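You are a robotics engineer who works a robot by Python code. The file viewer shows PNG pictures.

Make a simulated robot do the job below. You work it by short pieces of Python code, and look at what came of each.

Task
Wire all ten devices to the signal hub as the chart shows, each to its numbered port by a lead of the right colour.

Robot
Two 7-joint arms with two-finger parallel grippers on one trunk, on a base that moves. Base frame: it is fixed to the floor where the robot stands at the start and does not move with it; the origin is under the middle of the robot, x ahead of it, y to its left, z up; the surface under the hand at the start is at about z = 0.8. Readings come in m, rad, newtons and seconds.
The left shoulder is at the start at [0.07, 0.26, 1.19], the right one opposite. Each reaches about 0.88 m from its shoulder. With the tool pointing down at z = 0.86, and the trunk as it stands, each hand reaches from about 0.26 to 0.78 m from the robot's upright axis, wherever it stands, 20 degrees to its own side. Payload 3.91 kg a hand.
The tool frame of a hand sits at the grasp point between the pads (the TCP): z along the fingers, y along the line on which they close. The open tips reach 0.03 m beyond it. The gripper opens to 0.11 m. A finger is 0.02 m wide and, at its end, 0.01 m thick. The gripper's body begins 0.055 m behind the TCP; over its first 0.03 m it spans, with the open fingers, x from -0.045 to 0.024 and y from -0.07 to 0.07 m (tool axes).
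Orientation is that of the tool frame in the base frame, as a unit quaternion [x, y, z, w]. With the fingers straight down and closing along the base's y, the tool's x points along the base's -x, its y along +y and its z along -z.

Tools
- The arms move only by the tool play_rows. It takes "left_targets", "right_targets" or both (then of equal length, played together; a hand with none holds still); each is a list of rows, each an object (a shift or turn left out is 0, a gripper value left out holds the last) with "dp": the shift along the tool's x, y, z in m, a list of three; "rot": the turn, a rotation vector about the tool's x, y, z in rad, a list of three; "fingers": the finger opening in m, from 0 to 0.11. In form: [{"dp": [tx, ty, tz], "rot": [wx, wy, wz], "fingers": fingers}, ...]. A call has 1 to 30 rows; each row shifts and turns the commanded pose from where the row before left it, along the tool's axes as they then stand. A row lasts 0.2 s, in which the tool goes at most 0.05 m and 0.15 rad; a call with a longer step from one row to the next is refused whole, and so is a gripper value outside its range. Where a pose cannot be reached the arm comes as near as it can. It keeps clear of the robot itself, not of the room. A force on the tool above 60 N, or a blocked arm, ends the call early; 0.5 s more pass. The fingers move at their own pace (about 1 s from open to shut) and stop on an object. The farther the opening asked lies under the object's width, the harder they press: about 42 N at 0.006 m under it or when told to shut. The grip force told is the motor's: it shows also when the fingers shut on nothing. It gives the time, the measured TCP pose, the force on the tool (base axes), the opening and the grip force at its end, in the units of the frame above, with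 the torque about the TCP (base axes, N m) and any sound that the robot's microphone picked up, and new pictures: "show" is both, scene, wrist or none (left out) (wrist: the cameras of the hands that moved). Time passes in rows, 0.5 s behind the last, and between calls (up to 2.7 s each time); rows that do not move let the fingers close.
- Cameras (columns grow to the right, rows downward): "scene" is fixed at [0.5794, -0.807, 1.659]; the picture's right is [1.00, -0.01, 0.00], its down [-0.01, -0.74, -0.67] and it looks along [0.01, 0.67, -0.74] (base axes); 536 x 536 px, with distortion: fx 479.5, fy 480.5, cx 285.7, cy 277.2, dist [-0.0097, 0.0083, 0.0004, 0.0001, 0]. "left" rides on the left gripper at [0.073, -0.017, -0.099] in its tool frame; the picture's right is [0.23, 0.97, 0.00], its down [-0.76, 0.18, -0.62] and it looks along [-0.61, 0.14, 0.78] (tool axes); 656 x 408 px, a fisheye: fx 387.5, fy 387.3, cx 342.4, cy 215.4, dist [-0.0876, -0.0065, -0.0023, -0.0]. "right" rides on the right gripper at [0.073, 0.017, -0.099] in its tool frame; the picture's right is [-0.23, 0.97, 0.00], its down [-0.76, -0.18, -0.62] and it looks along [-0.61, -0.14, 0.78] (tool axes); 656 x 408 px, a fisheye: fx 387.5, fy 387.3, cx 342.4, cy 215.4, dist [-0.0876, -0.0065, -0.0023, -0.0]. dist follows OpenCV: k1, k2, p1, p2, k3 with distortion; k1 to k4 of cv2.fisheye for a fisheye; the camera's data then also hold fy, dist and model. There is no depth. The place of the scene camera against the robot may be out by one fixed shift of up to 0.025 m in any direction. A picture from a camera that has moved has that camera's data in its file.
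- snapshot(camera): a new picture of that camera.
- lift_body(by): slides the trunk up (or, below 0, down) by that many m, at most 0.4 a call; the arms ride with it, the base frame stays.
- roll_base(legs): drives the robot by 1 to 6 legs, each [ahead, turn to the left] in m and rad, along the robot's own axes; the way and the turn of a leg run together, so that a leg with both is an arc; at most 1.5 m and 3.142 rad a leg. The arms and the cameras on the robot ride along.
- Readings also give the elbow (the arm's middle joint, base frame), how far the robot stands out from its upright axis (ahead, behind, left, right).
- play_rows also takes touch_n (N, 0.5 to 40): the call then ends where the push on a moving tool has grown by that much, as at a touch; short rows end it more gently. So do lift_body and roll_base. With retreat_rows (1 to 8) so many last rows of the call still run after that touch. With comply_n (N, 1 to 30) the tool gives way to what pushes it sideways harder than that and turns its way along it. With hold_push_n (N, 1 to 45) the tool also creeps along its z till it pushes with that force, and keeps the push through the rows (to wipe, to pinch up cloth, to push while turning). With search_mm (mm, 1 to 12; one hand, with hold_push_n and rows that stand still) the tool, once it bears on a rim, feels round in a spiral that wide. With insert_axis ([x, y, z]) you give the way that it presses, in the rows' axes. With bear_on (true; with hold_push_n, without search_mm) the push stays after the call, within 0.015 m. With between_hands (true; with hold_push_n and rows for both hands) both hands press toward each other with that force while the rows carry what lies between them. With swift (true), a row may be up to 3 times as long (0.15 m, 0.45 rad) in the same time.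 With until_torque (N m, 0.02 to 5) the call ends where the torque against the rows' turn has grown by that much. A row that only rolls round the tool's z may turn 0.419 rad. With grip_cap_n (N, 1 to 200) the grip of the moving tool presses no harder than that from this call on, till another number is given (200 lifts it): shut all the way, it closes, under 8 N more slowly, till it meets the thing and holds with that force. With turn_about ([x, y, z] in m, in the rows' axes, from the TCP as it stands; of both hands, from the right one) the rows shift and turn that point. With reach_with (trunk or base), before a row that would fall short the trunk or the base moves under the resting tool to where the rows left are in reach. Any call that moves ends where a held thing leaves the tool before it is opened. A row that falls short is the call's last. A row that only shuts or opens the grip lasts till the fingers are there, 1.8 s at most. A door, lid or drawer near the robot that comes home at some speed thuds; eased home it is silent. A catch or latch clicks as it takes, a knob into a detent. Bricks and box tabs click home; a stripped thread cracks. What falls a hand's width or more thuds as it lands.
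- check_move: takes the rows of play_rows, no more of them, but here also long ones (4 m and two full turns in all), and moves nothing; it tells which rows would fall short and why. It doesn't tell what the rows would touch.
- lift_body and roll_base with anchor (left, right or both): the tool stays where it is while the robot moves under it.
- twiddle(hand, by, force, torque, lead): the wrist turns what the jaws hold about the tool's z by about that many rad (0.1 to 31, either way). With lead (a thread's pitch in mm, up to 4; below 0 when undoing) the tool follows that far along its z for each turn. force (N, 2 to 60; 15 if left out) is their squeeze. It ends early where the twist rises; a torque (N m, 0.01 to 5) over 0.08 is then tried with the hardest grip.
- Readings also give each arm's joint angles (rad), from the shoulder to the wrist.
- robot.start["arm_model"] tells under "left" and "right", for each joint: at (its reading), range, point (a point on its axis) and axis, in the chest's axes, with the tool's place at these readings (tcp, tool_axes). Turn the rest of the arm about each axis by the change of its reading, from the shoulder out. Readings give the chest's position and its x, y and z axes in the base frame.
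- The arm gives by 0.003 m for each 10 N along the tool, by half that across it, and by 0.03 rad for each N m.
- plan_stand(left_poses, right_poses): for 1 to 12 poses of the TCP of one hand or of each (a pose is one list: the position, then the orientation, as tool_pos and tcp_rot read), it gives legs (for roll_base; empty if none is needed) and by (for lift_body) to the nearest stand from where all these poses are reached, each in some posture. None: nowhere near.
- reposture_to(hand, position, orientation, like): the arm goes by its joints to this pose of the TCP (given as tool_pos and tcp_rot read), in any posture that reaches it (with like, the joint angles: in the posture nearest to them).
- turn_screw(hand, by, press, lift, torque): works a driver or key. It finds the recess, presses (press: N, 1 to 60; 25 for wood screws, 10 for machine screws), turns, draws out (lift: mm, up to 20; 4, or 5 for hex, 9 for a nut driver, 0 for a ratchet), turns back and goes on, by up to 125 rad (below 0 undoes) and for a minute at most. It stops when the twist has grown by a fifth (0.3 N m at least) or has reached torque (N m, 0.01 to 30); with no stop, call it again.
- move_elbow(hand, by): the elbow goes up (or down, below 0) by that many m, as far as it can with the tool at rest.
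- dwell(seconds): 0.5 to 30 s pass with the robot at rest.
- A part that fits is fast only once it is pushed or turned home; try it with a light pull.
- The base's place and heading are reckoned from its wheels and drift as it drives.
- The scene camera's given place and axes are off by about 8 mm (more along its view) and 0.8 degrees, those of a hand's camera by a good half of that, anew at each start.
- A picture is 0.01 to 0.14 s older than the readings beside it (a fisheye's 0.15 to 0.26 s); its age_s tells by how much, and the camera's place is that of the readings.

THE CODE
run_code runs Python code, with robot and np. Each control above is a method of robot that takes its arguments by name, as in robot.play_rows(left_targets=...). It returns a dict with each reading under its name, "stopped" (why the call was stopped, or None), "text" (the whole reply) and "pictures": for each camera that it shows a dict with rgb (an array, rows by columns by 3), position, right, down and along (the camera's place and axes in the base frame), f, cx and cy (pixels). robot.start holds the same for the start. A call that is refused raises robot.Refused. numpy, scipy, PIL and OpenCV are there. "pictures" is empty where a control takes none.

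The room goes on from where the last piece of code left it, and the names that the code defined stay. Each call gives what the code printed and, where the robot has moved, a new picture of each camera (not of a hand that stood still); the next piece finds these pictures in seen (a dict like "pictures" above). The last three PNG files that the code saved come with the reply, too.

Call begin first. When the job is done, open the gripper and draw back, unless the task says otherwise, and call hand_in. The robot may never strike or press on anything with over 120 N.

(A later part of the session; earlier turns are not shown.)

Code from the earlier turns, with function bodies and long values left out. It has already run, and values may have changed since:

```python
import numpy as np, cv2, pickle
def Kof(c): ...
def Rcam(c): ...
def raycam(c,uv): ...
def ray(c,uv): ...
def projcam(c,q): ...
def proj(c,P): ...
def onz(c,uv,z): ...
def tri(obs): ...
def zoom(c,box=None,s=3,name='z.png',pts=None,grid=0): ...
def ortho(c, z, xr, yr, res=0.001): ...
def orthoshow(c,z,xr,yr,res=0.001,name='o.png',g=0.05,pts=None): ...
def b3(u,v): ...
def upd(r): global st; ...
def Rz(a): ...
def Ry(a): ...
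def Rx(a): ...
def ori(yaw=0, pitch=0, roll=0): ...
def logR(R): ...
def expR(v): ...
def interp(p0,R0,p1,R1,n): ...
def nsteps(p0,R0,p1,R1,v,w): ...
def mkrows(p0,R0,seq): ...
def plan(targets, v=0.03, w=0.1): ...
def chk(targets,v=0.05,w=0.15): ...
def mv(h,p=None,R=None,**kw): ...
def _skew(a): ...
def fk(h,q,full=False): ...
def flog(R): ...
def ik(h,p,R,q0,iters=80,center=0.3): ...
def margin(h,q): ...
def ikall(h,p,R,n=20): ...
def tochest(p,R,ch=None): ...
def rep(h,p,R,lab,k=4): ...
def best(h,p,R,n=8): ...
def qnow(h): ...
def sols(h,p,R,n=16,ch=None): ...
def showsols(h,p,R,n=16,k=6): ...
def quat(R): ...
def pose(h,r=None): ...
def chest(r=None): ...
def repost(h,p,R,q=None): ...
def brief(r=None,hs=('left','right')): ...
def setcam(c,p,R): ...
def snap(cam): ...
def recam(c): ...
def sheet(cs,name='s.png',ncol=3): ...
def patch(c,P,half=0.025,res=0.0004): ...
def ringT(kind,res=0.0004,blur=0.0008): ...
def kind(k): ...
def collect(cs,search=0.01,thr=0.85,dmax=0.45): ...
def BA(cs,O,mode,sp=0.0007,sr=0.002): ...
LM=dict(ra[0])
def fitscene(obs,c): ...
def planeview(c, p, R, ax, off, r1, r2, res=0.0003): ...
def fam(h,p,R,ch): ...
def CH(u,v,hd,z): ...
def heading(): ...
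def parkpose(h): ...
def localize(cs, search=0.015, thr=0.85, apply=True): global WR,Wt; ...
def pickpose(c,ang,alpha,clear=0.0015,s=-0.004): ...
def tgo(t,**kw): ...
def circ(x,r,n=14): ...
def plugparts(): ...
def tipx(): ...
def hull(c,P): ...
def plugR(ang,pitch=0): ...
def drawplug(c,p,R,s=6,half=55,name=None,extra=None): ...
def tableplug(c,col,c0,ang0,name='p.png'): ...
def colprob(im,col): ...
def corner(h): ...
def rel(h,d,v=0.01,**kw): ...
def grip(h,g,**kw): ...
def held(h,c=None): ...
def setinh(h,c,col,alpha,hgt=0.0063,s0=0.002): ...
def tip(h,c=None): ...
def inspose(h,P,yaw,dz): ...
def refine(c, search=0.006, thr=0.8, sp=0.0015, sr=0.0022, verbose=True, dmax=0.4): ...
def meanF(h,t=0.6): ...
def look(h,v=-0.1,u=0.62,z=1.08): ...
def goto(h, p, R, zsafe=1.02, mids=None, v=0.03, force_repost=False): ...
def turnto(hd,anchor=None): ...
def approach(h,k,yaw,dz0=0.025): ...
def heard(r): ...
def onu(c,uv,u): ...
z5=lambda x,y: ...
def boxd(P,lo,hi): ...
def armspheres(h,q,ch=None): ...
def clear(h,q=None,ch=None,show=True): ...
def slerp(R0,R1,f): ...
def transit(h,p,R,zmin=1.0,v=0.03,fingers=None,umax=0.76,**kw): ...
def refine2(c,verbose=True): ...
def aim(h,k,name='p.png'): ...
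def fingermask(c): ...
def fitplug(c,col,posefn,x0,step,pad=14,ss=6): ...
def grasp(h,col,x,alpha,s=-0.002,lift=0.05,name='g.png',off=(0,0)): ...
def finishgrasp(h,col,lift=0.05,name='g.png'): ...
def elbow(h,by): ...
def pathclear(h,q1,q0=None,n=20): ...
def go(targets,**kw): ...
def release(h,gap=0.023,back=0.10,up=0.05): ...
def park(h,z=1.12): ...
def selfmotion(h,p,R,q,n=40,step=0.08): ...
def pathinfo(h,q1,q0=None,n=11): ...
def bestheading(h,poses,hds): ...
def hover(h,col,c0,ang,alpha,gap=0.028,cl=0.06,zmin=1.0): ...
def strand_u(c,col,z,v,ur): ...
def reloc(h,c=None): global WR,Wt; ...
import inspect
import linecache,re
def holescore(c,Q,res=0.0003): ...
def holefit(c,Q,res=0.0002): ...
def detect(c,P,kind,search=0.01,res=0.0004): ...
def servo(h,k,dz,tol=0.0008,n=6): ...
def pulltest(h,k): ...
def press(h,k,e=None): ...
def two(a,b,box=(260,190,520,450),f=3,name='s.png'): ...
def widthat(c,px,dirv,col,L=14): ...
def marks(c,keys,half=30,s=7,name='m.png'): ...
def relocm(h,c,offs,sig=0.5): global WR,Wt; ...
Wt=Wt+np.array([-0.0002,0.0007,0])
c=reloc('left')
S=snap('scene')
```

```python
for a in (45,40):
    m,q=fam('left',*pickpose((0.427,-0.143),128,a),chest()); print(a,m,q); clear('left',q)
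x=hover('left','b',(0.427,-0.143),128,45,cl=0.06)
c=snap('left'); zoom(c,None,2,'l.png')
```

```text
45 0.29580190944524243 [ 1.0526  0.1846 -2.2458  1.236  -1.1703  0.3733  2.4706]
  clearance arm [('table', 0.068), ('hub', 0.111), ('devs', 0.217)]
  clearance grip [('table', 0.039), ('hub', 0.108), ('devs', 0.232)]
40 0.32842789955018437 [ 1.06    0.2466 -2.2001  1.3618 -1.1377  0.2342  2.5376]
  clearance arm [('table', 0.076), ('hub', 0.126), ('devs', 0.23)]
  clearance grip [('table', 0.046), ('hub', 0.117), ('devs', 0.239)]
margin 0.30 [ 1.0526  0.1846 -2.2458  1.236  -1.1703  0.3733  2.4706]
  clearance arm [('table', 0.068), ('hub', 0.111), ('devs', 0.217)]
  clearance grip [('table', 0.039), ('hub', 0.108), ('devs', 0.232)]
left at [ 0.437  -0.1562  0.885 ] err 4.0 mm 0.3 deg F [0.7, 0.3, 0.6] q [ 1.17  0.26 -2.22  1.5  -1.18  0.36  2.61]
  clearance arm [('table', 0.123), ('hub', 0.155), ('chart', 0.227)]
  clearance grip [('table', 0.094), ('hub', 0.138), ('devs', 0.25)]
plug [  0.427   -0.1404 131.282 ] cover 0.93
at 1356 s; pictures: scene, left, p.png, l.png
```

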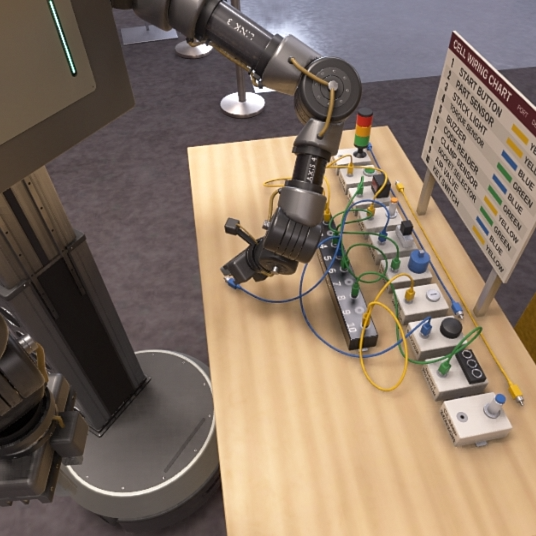

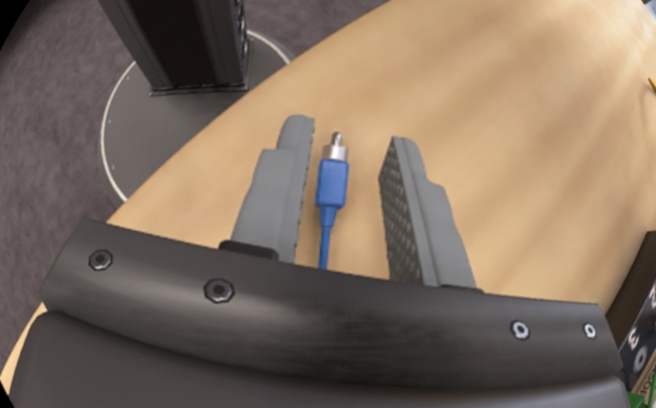

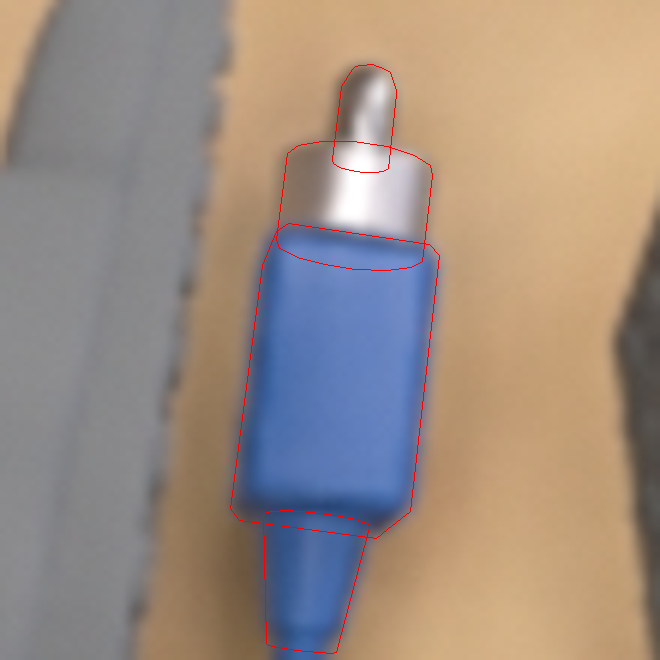

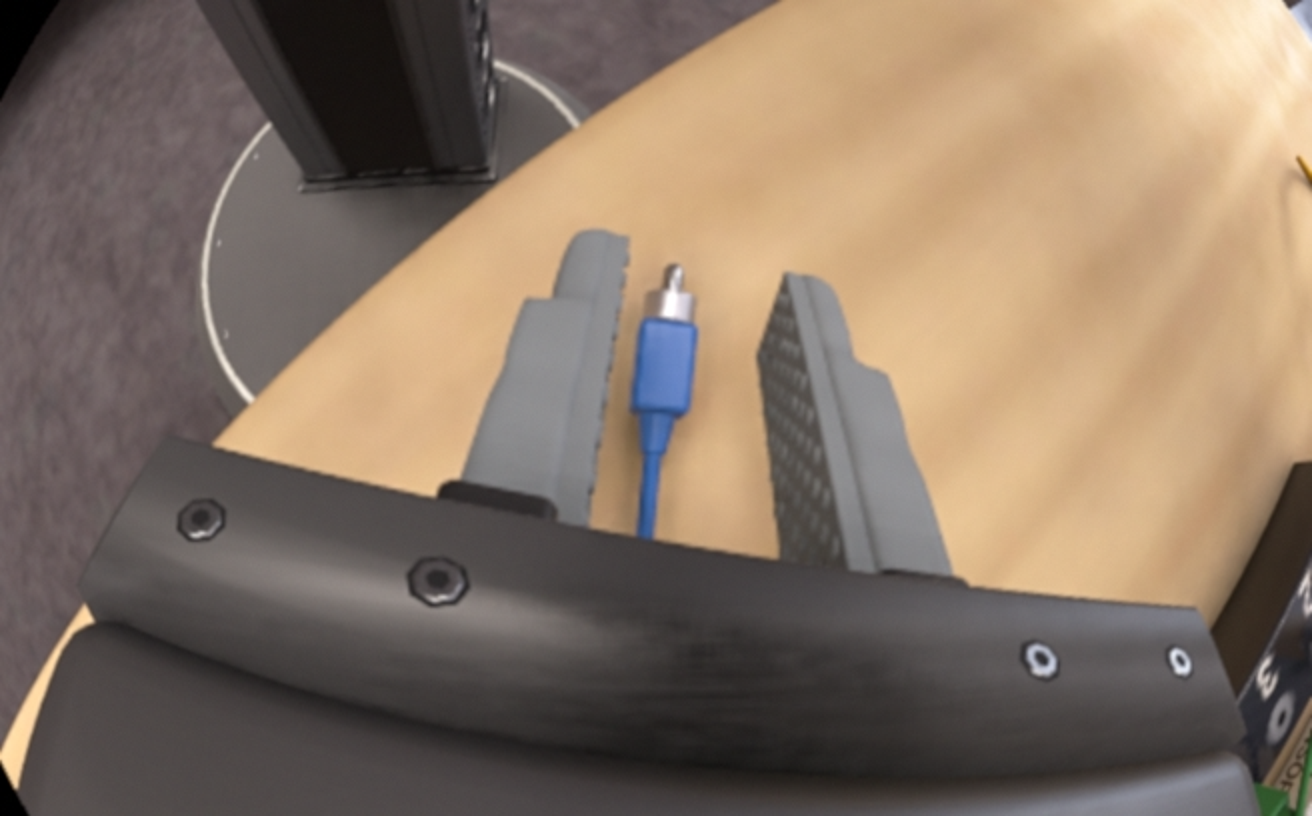

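```python
grasp('left','b',x,45,lift=0.04)
W=[((0.49,-0.20,0.95),ori(-50,-20)),((0.58,-0.30,1.04),ori(-48,15)),inspose('left',LM[9]+[0,-0.06,0],-40,0.18)]
for p,R in W: print(fam('left',np.array(p),R,chest()))
print(chk({'left':W}))
```

```text
plug [  0.4273  -0.1406 131.9129] cover 0.92
plug [  0.4265  -0.1401 131.4797] cover 0.93
touch True corner height 0.1 mm F [0.5, 0.8, -0.2]
left p [ 0.4368 -0.1527  0.8298] F [ 0.8 -0.  -0.2] T [-0.03, 0.02, 0.0] gap 0.0141 42.4 q [ 1.02  0.23 -2.17  1.24 -1.2   0.34  2.48]
in hand: s=2.4 mm cover 0.90
left p [ 0.4381 -0.1528  0.8698] F [-0.4  0.9  0.7] T [0.02, -0.03, -0.01] gap 0.0136 42.3 q [ 1.09  0.3  -2.11  1.42 -1.25  0.3   2.57]
(0.1847144030290635, array([ 1.3408,  0.4523, -2.0666,  1.8721, -1.1661, -0.0376,  2.8173]))
(0.10572137259280323, array([ 1.4923,  0.5378, -1.9157,  2.0275, -1.186 , -0.4824,  2.8962]))
(0.3354096414118417, array([ 1.2947,  0.6504, -1.712 ,  1.9818, -1.0233, -1.0717,  2.6666]))
every row is in reach
at 1364 s; pictures: scene, left, g.png
```

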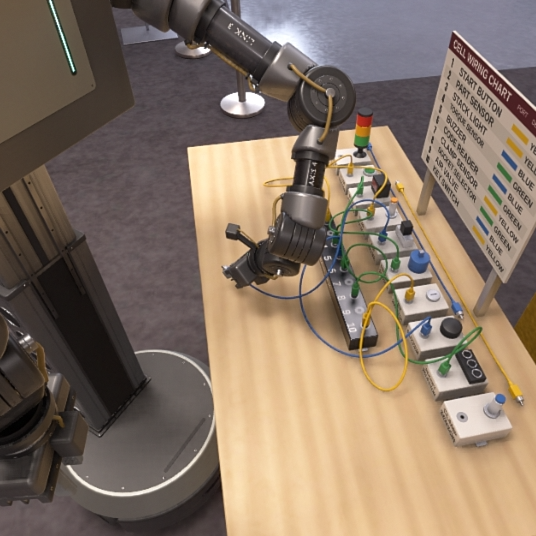

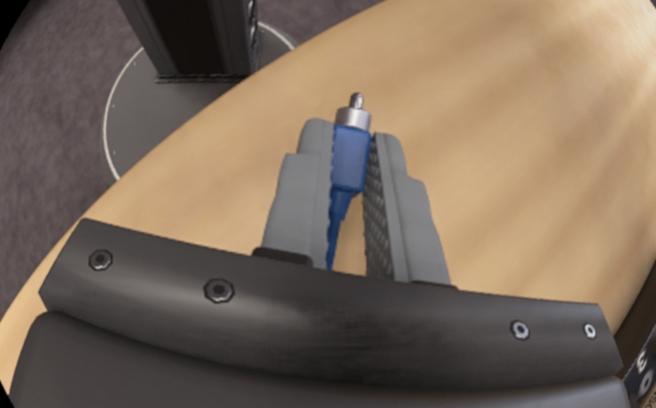

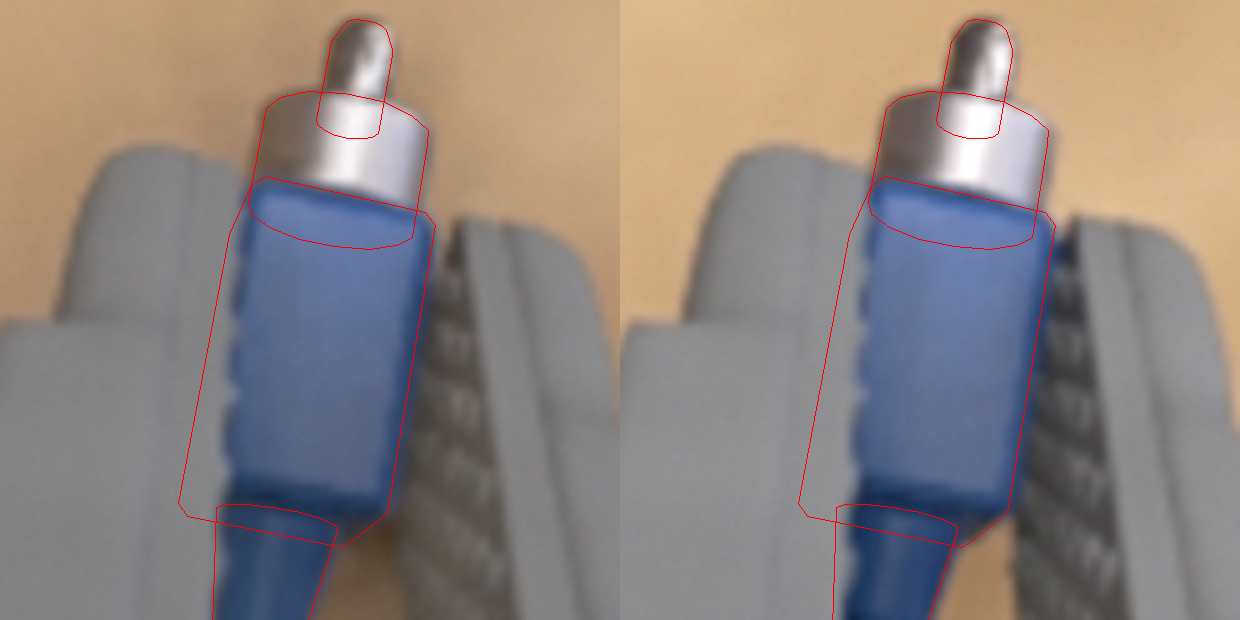

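```python
tgo({'left':W[:2]},v=0.02,touch_n=3); S1=snap('scene')
tgo({'left':W[2:]},v=0.02,touch_n=3); clear('left')
c=snap('left'); S=snap('scene'); two(S1,S,box=(240,160,500,420)); zoom(c['rgb'][::-1,::-1],None,2,'l.png')
```

```text
left at [ 0.5796 -0.3006  1.0392] err 1.1 mm 0.2 deg F [0.2, 0.0, -0.1] q [ 1.51  0.53 -1.94  2.03 -1.17 -0.48  2.91]
left at [ 0.6635 -0.3413  1.0672] err 3.0 mm 0.2 deg F [1.2, 0.3, 0.2] q [ 1.41  0.62 -1.9   1.99 -0.94 -1.04  2.74]
  clearance arm [('chart', 0.176), ('hub', 0.266), ('tops', 0.302)]
  clearance grip [('hub', 0.235), ('chart', 0.243), ('table', 0.257)]
at 1380 s; pictures: scene, left, s.png, l.png
```

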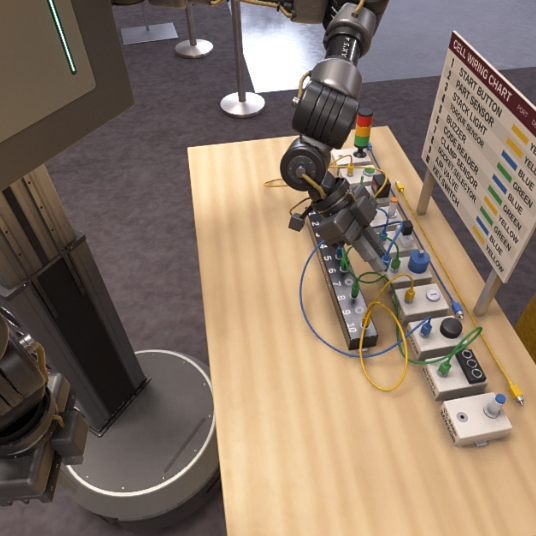

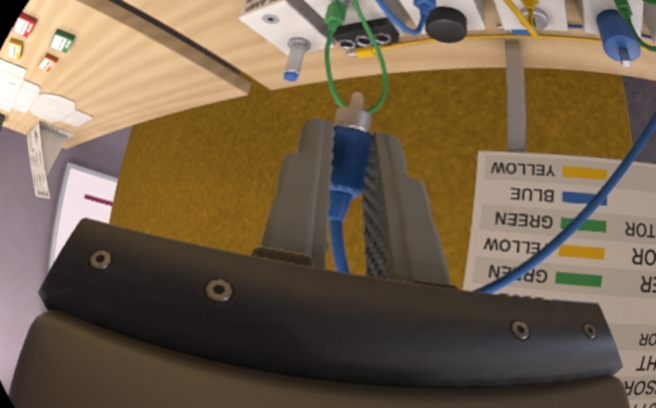

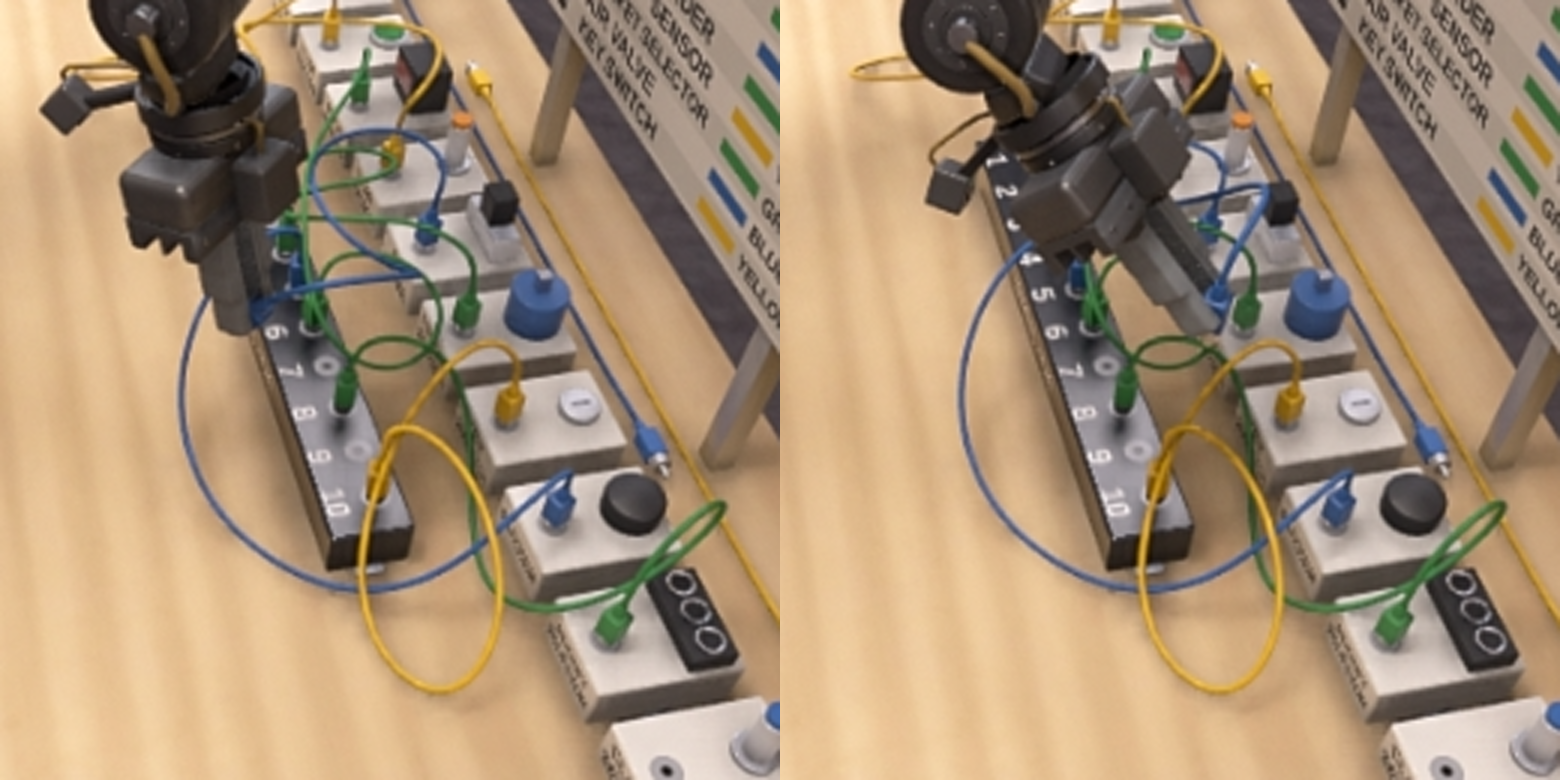

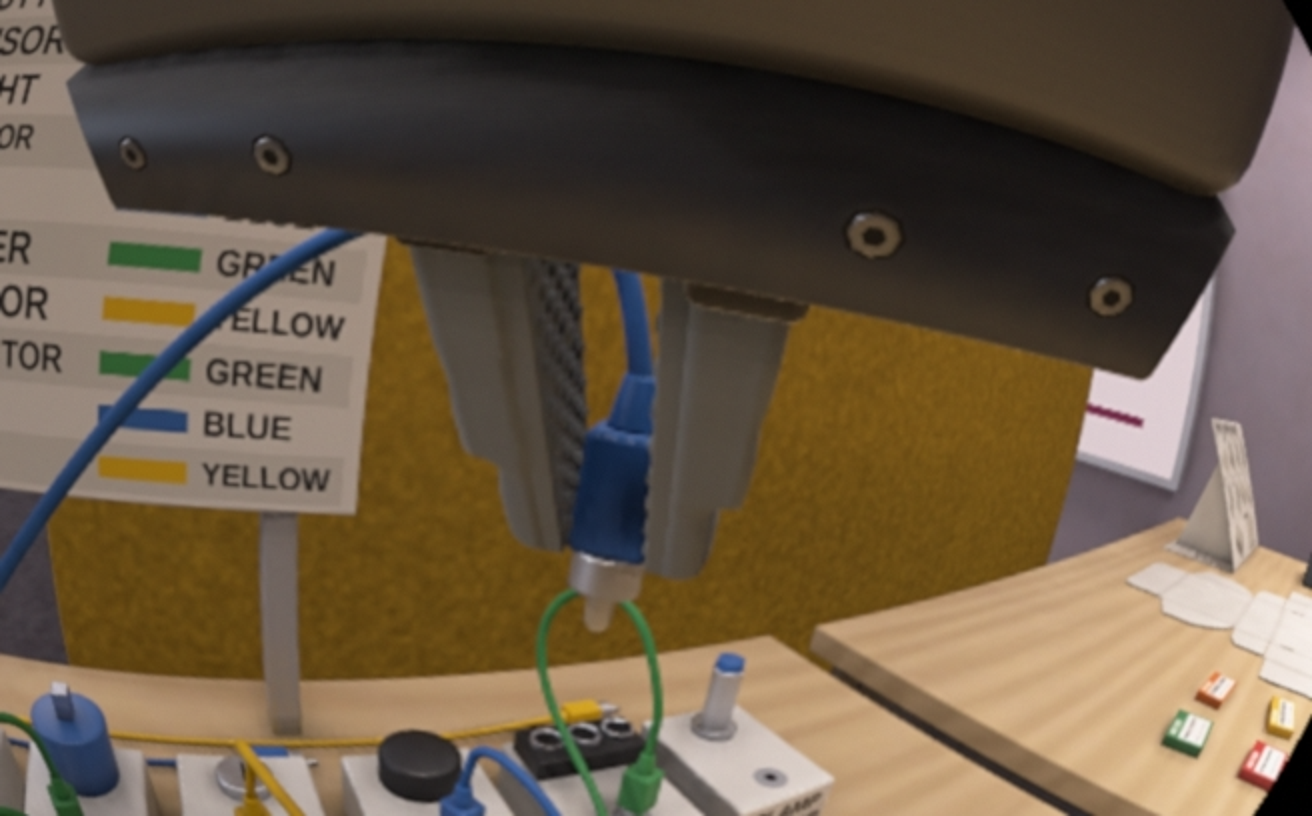

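```python
W=[inspose('left',LM[9]+[-0.005,-0.01,0],-22,0.11),inspose('left',LM[9]+[-0.008,0,0],-10,0.045)]
print(chk({'left':W}))
tgo({'left':W},v=0.012,touch_n=3); clear('left')
c=reloc('left'); S=snap('scene'); zoom(S,(240,160,500,420),4,'z.png'); zoom(c['rgb'][::-1,::-1],None,2,'l.png')
```

```text
every row is in reach
left at [ 0.6494 -0.294   0.93  ] err 1.4 mm 0.6 deg F [0.2, -0.9, -0.7] q [ 0.7   0.57 -1.33  1.72 -0.61 -1.52  2.35]
  clearance arm [('hub', 0.142), ('table', 0.169), ('devs', 0.219)]
  clearance grip [('hub', 0.118), ('table', 0.123), ('devs', 0.195)]
reloc n=3 hand shift [-1.3 -5.1  0. ] yaw -0.19 px 0.08
at 1388 s; pictures: scene, left, z.png, l.png
```

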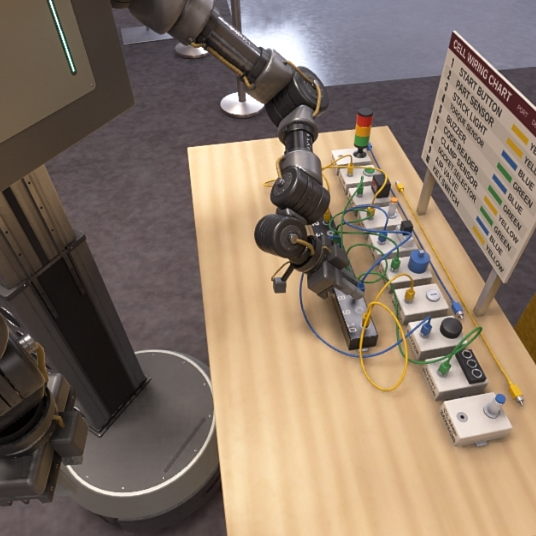

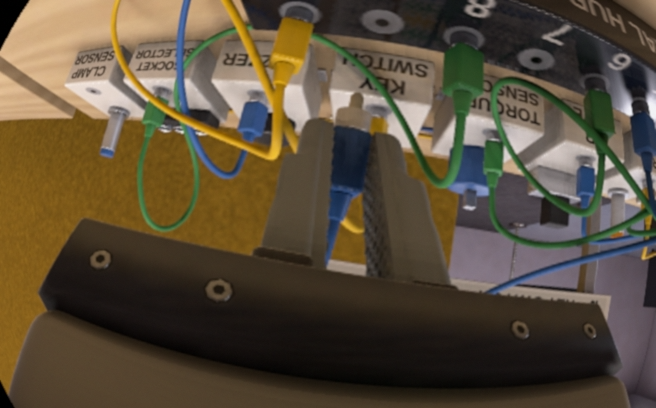

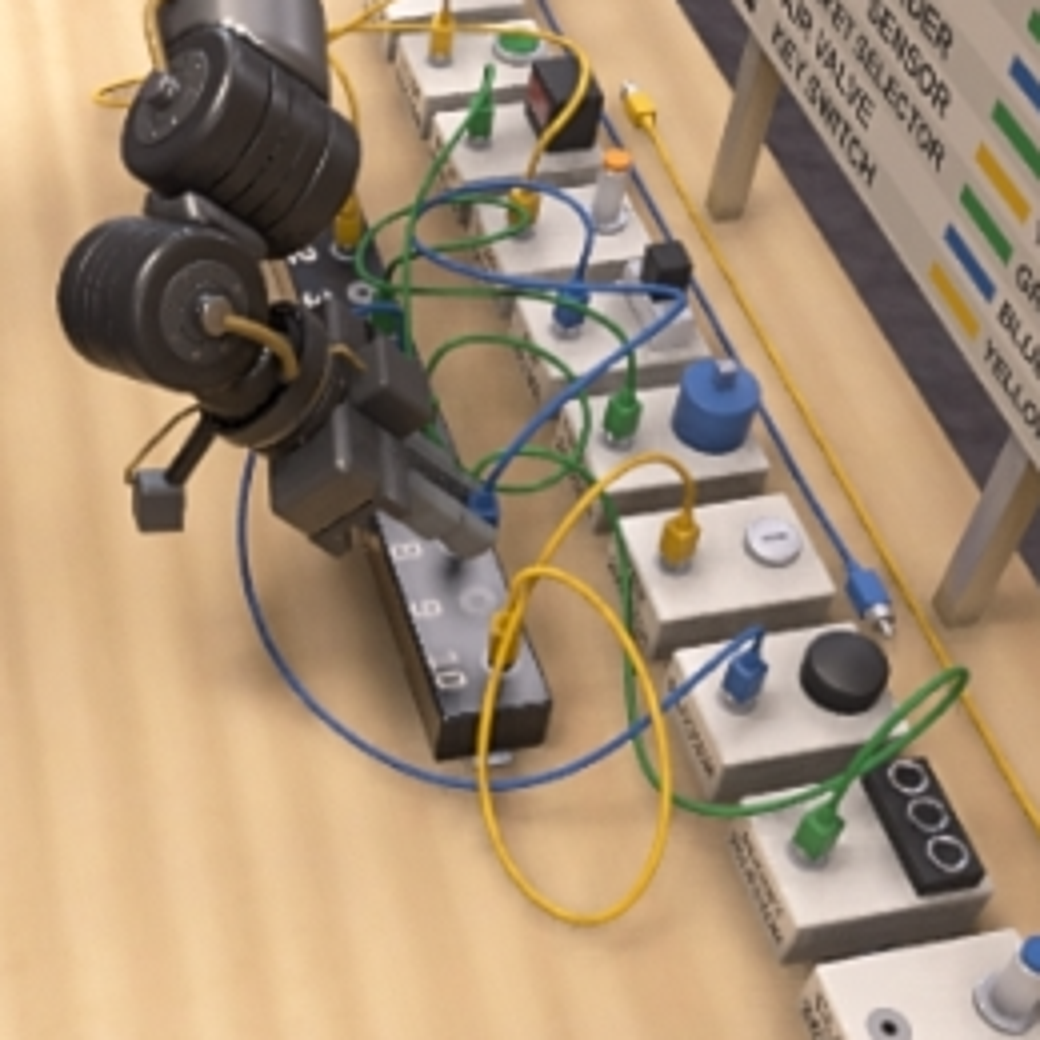

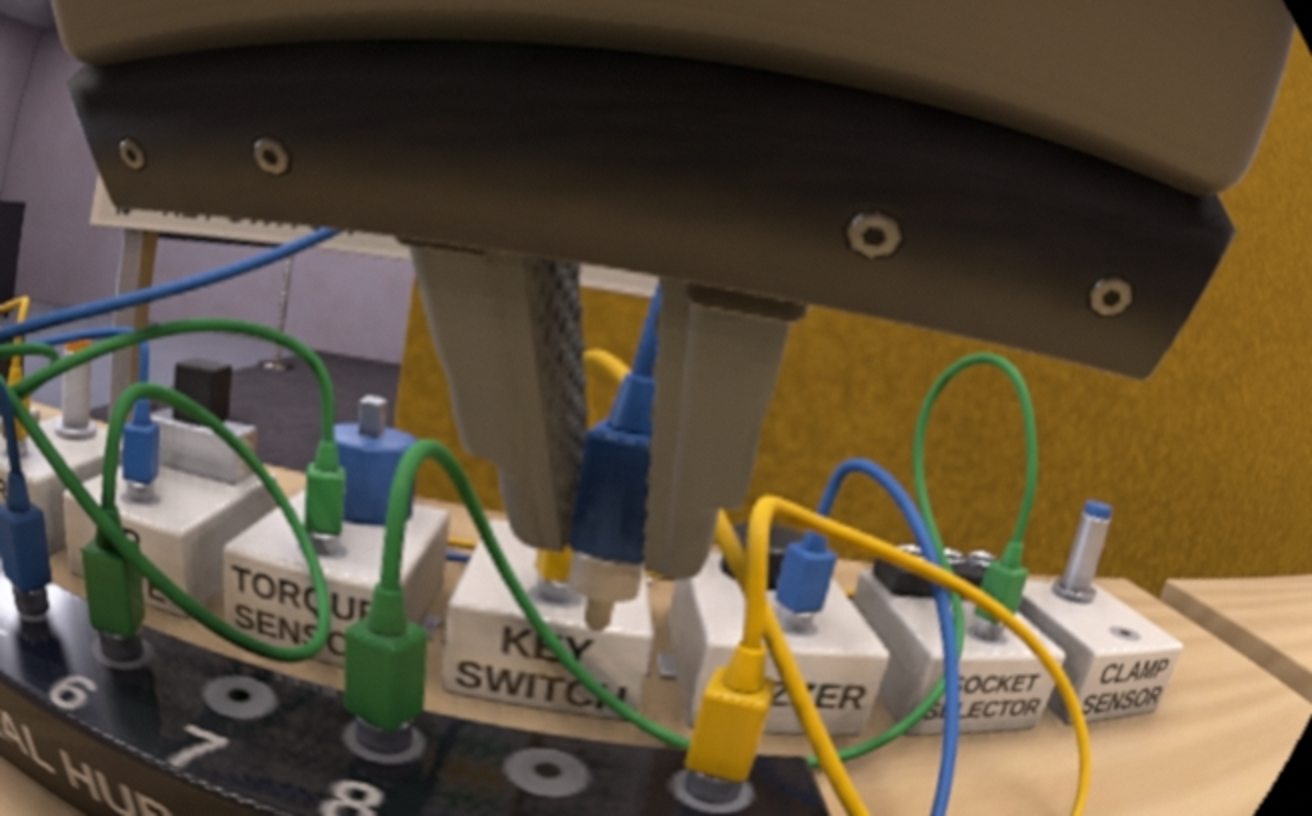

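```python
e,c=approach('left',9,-6)
zoom(c['rgb'][::-1,::-1],None,2,'l.png'); brief(hs=('left',))
```

```text
socket-tip [  1.1   1.1 -27.5] rings [7, 9, 'clamp'] corr [-1.1 -0.2  2.3] px 0.08 tilt 0.3
  socket-tip [-0.9  0.8 -9.5] rings [7, 9, 'clamp'] corr [ 0.7 -0.6  1.2] px 0.07 tilt 0.3
  socket-tip [-0.3  0.3 -7.5] rings [7, 9, 'clamp'] corr [ 0.9 -0.8  0.6] px 0.07 tilt 0.3
left p [ 0.6563 -0.2949  0.8933] F [ 1.5 -0.9 -0.9] T [0.01, 0.04, -0.01] gap 0.0136 42.4 q [ 0.73  0.53 -1.44  1.57 -0.51 -1.46  2.41]
at 1392 s; pictures: scene, left, p.png, l.png
```

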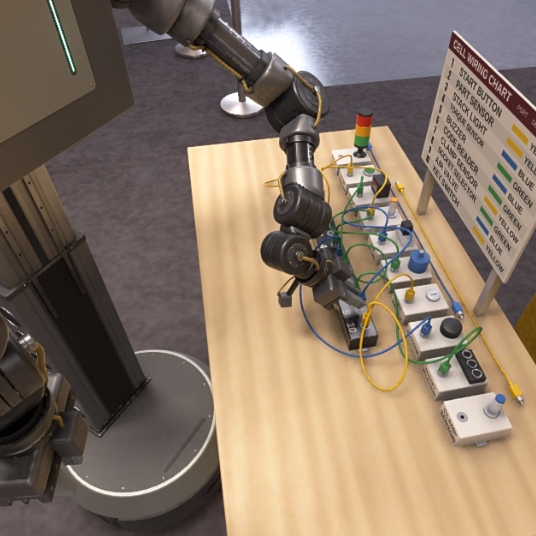

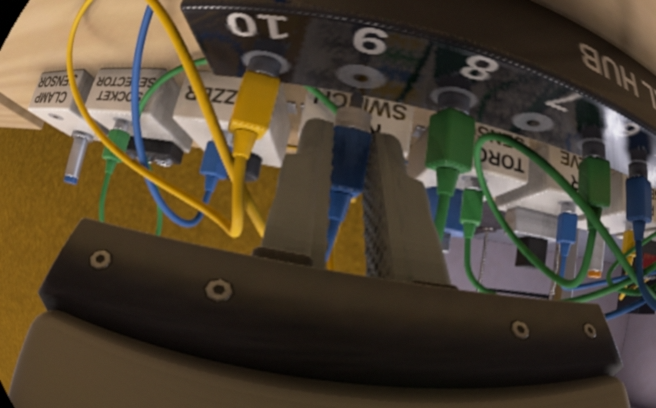

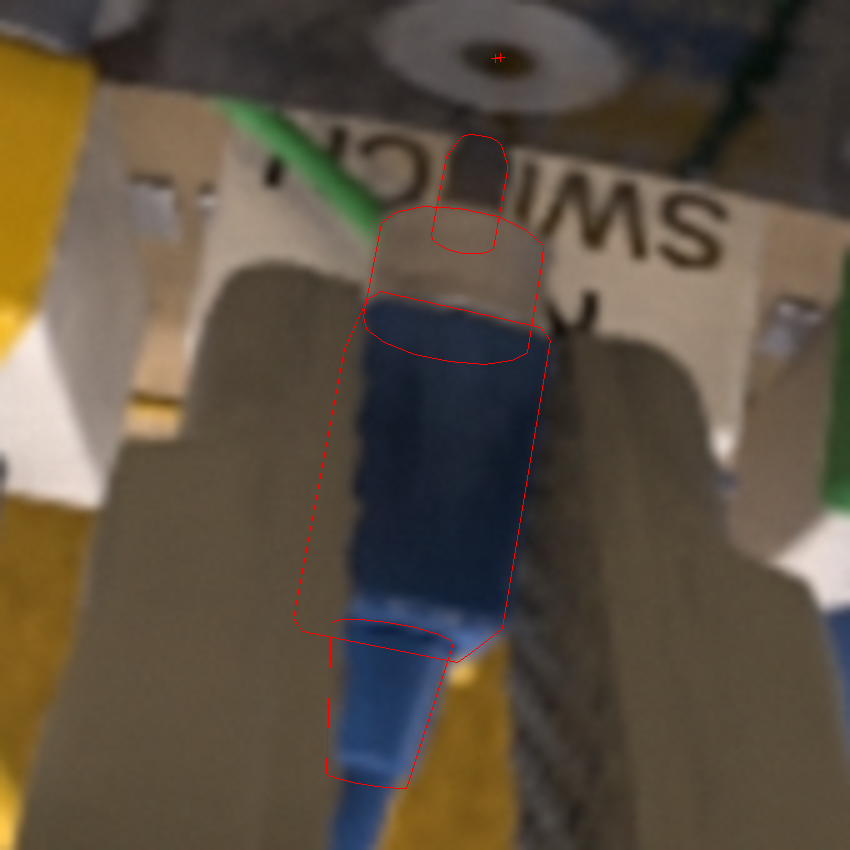

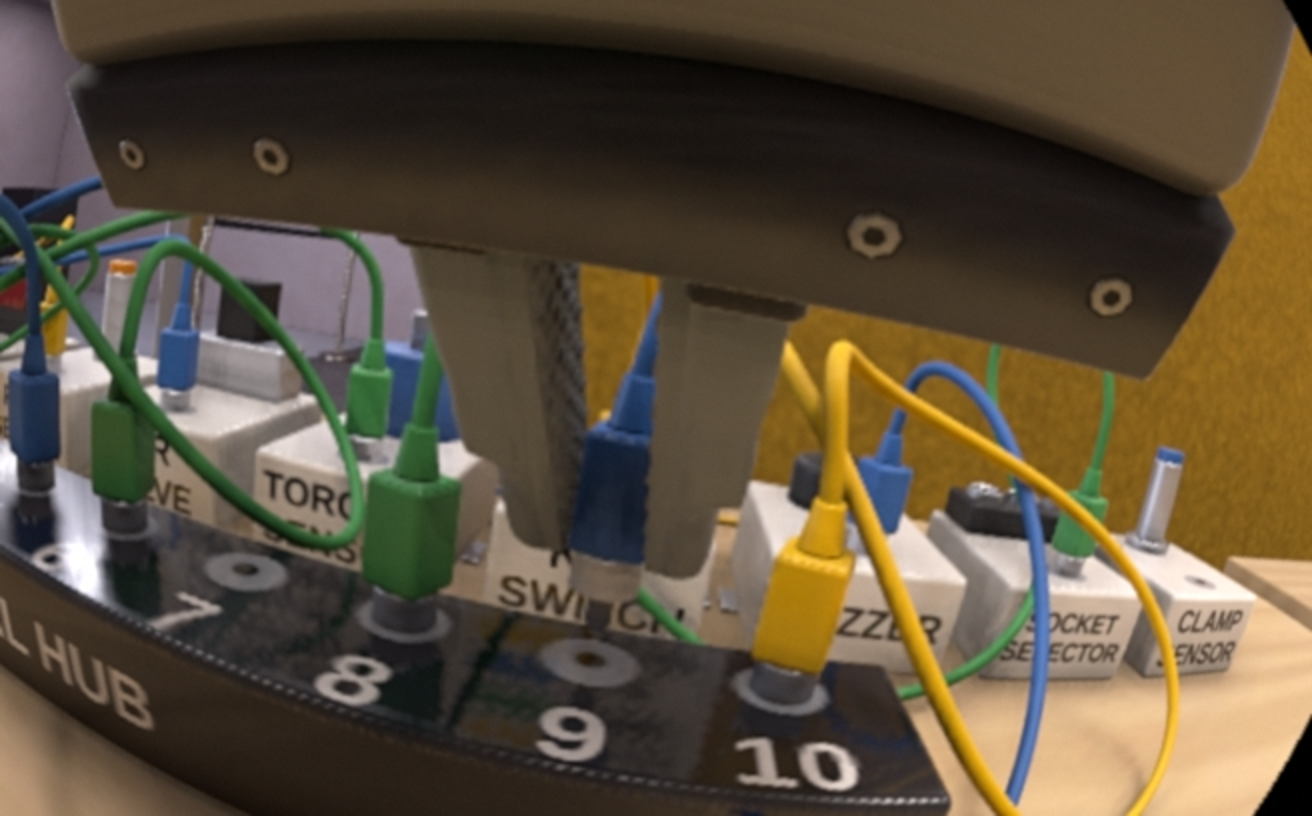

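```python
press('left',9,e); release('left',gap=0.021)
```

```text
joint margin 0.55
  socket-tip [-0.3  0.8  3.4] rings [7, 'clamp'] corr [ 0.5 -1.4  0.6] px 0.05 tilt 0.2
touch F [ 1.4 -0.8 -0.2] []
  socket-tip [-0.3  0.5  9.8] rings [7, 'clamp'] corr [ 0.5 -1.4  0.5] px 0.03 tilt 0.6
push F [ 0.8  0.3 13.4] ['heard: snap'] None
pull F [-0.9  0.4 -5.2] rise 0.0 mm []
  socket-tip [-0.2  0.2  9.8] rings [7, 'clamp'] corr [-0.7  0.6  0.9] px 0.02 tilt 0.6
left p [ 0.6581 -0.2965  0.8756] F [ 0.1 -0.4  0.4] T [0.02, 0.0, 0.01] gap 0.0205 0.0 q [ 0.75  0.51 -1.52  1.52 -0.44 -1.42  2.42]
left p [ 0.604  -0.2924  1.0011] F [ 0.   0.1 -0.3] T [0.0, 0.02, 0.01] gap 0.0205 0.0 q [ 0.25  0.28 -0.49  1.98 -0.39 -1.85  1.47]
  clearance arm [('table', 0.18), ('hub', 0.201), ('devs', 0.295)]
  clearance grip [('hub', 0.21), ('table', 0.229), ('devs', 0.274)]
at 1412 s; pictures: scene, left, p.png, s.png
```

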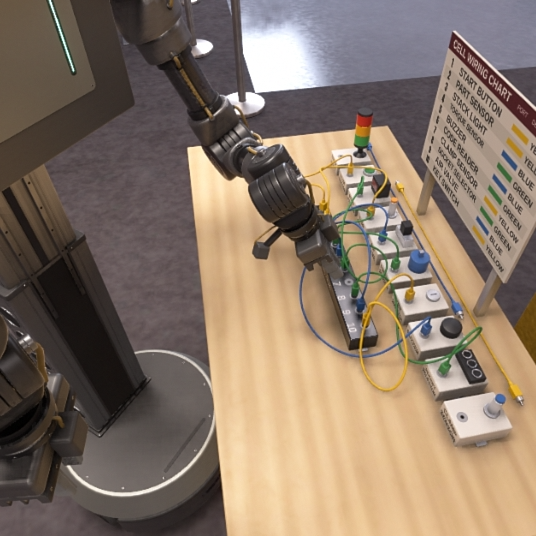

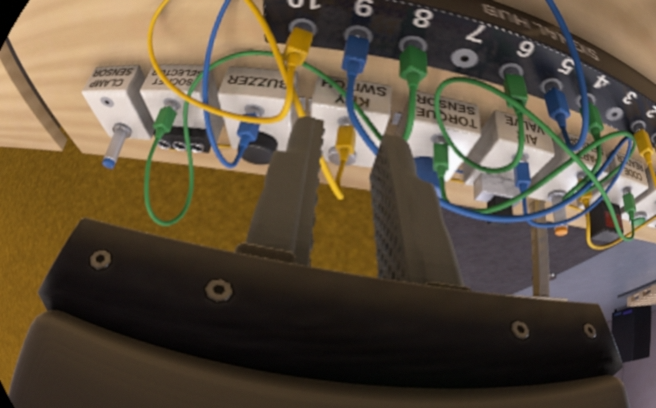

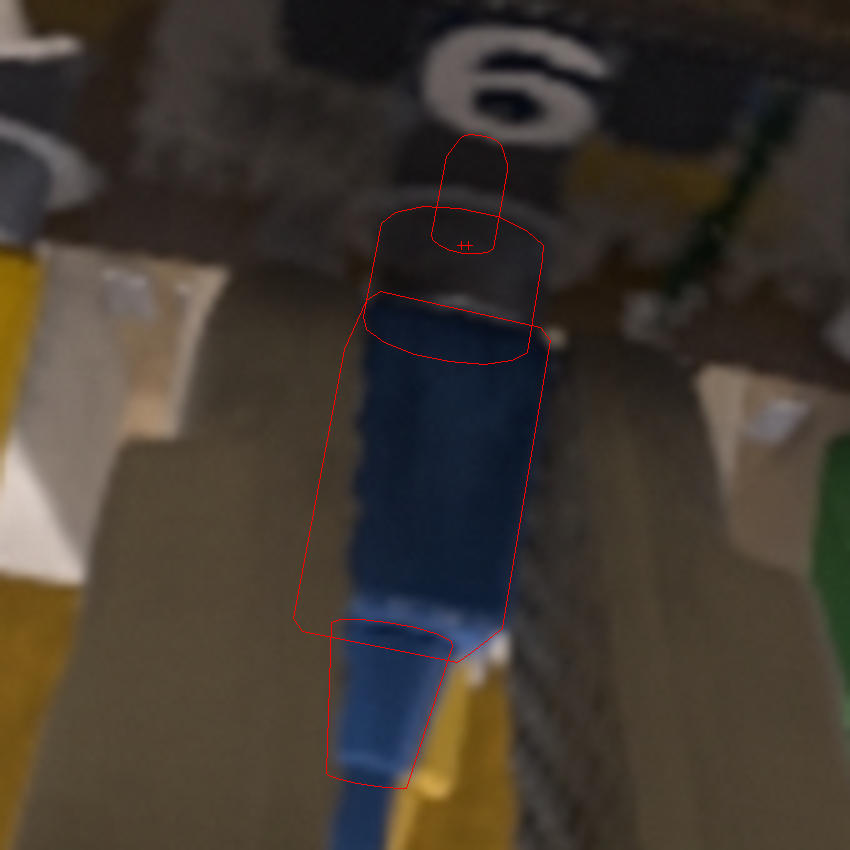

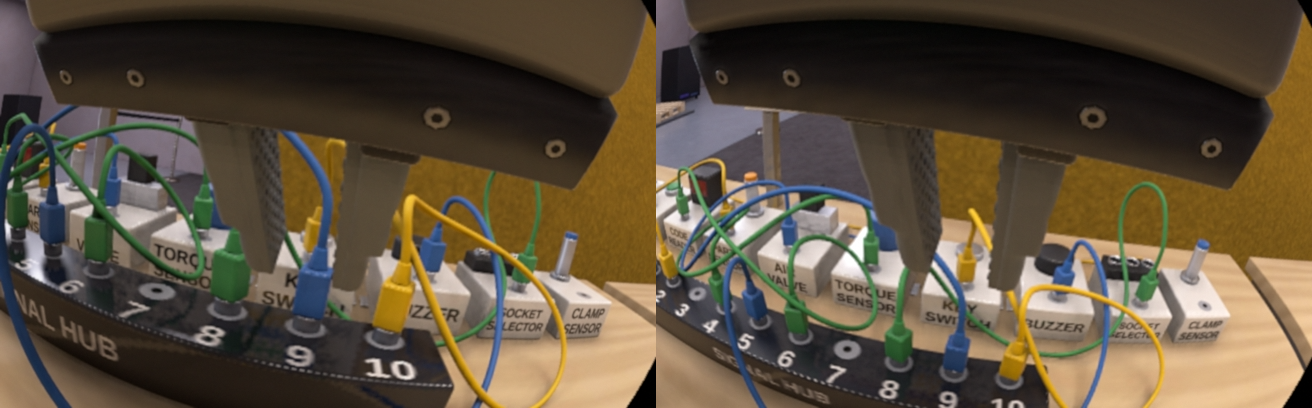

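```python
park('left')
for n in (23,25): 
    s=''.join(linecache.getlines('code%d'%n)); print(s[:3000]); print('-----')
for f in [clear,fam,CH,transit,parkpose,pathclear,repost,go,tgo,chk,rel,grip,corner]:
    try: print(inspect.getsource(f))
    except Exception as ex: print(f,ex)
```

```text
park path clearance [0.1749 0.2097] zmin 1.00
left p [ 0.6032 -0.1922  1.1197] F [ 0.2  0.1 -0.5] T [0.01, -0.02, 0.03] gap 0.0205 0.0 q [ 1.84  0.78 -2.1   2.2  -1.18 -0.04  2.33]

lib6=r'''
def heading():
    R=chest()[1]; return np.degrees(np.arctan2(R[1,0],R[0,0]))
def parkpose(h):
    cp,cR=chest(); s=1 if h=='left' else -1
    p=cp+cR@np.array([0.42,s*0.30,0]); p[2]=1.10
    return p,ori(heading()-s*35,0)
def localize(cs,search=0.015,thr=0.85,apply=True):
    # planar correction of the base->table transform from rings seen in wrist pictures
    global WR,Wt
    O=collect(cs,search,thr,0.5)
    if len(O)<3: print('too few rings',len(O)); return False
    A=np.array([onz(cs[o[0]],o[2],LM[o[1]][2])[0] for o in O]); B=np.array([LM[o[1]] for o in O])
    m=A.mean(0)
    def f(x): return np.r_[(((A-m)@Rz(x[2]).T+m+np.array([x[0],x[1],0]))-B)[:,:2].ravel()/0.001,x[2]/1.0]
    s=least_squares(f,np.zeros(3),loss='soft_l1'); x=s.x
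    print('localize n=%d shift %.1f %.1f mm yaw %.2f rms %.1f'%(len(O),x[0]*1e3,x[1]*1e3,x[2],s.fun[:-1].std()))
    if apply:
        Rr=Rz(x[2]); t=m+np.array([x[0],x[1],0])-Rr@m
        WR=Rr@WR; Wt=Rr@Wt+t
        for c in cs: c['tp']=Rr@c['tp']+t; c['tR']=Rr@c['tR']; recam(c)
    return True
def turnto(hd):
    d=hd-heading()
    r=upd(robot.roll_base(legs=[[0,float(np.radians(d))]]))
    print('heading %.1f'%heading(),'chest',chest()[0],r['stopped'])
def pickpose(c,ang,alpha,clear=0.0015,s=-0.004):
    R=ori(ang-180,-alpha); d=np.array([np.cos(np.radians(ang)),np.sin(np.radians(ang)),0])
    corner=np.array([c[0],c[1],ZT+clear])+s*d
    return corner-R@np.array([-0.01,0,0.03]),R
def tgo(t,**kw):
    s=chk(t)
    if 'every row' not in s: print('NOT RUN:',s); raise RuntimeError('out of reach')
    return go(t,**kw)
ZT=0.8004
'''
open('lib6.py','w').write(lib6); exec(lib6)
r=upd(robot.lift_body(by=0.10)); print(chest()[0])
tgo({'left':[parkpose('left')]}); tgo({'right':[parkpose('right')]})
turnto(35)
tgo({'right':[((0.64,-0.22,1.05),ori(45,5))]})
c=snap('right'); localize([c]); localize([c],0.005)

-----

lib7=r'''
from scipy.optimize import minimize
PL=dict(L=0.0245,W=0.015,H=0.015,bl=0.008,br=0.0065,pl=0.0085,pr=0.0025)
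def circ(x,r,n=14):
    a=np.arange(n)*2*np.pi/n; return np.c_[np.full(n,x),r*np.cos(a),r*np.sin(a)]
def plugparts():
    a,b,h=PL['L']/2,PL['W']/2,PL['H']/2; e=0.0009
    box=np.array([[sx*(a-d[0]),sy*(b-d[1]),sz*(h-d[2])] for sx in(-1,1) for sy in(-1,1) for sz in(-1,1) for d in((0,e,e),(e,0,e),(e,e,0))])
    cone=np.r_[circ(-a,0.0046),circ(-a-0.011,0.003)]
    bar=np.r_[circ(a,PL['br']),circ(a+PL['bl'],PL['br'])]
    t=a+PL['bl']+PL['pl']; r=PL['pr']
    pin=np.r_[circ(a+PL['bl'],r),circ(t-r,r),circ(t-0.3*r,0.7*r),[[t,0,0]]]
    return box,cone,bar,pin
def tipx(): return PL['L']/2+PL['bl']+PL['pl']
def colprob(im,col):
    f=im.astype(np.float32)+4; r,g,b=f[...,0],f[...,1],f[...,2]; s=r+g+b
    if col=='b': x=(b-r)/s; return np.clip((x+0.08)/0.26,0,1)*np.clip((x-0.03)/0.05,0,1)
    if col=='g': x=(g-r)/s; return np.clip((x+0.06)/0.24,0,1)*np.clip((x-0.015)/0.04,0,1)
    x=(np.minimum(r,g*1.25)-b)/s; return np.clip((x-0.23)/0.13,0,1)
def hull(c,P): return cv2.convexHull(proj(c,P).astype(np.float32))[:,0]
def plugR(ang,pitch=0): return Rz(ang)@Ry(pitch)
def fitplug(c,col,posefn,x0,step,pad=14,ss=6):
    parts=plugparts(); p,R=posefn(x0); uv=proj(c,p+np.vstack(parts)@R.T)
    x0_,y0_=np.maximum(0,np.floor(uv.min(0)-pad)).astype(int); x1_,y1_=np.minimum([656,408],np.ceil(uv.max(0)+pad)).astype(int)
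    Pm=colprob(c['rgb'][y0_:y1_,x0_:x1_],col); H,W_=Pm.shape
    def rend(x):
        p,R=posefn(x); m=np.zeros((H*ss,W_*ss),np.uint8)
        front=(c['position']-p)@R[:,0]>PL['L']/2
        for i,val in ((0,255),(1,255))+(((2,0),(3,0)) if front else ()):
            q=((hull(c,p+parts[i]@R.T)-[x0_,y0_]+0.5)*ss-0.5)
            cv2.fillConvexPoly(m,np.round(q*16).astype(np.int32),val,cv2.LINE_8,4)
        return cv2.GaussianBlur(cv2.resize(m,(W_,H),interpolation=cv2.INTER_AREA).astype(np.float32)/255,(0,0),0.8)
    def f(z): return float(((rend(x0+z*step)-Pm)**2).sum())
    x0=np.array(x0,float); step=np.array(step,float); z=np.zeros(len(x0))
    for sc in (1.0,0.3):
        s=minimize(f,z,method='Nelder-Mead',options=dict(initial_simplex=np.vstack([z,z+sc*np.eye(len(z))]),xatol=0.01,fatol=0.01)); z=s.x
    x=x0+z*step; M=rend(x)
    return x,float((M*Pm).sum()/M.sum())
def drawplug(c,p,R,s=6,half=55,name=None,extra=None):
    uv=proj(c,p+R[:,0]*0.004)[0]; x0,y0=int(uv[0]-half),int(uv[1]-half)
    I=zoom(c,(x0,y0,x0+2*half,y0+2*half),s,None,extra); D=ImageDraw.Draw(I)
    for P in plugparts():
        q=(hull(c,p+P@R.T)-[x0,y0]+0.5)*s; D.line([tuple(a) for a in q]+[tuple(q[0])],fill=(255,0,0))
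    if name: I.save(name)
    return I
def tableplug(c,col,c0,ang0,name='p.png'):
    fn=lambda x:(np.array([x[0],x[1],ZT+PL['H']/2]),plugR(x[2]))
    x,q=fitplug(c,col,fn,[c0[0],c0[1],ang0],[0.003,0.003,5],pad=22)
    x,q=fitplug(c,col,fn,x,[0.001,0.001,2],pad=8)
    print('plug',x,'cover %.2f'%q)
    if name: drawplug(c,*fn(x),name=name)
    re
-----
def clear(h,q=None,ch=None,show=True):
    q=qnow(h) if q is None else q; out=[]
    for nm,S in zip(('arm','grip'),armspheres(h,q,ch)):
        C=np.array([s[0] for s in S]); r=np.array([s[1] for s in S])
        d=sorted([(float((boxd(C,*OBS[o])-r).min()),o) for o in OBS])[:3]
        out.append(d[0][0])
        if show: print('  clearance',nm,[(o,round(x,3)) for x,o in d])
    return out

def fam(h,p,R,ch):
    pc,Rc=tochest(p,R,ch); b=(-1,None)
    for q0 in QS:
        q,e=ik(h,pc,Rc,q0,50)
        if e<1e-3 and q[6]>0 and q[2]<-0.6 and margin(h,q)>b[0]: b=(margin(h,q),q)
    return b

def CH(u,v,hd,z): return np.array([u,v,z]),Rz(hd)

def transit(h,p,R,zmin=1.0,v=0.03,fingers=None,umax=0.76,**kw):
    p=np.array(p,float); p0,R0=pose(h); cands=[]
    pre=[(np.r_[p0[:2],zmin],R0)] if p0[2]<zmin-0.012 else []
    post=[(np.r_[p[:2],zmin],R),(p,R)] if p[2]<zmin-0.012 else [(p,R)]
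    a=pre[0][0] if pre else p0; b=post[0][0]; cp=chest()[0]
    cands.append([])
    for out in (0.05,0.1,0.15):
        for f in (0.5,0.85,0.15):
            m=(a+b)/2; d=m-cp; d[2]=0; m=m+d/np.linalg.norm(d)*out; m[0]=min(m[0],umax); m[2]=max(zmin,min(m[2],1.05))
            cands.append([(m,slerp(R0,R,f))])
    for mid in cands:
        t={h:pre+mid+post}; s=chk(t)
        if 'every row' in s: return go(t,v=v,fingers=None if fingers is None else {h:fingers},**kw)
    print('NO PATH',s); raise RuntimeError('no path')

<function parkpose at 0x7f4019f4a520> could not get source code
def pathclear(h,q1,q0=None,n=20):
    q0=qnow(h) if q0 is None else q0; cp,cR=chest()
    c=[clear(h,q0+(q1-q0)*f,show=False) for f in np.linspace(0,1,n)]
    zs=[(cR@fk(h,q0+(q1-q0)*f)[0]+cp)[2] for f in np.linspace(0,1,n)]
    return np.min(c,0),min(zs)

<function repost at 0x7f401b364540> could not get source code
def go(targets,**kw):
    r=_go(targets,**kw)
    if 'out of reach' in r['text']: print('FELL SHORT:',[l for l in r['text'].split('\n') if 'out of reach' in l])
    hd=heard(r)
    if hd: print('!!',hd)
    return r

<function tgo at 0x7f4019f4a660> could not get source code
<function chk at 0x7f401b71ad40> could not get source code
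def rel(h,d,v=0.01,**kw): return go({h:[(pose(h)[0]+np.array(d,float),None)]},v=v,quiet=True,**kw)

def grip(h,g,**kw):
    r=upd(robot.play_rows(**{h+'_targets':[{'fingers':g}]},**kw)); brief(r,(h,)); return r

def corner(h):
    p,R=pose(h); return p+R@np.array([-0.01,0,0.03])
at 1416 s; pictures: scene, left
```

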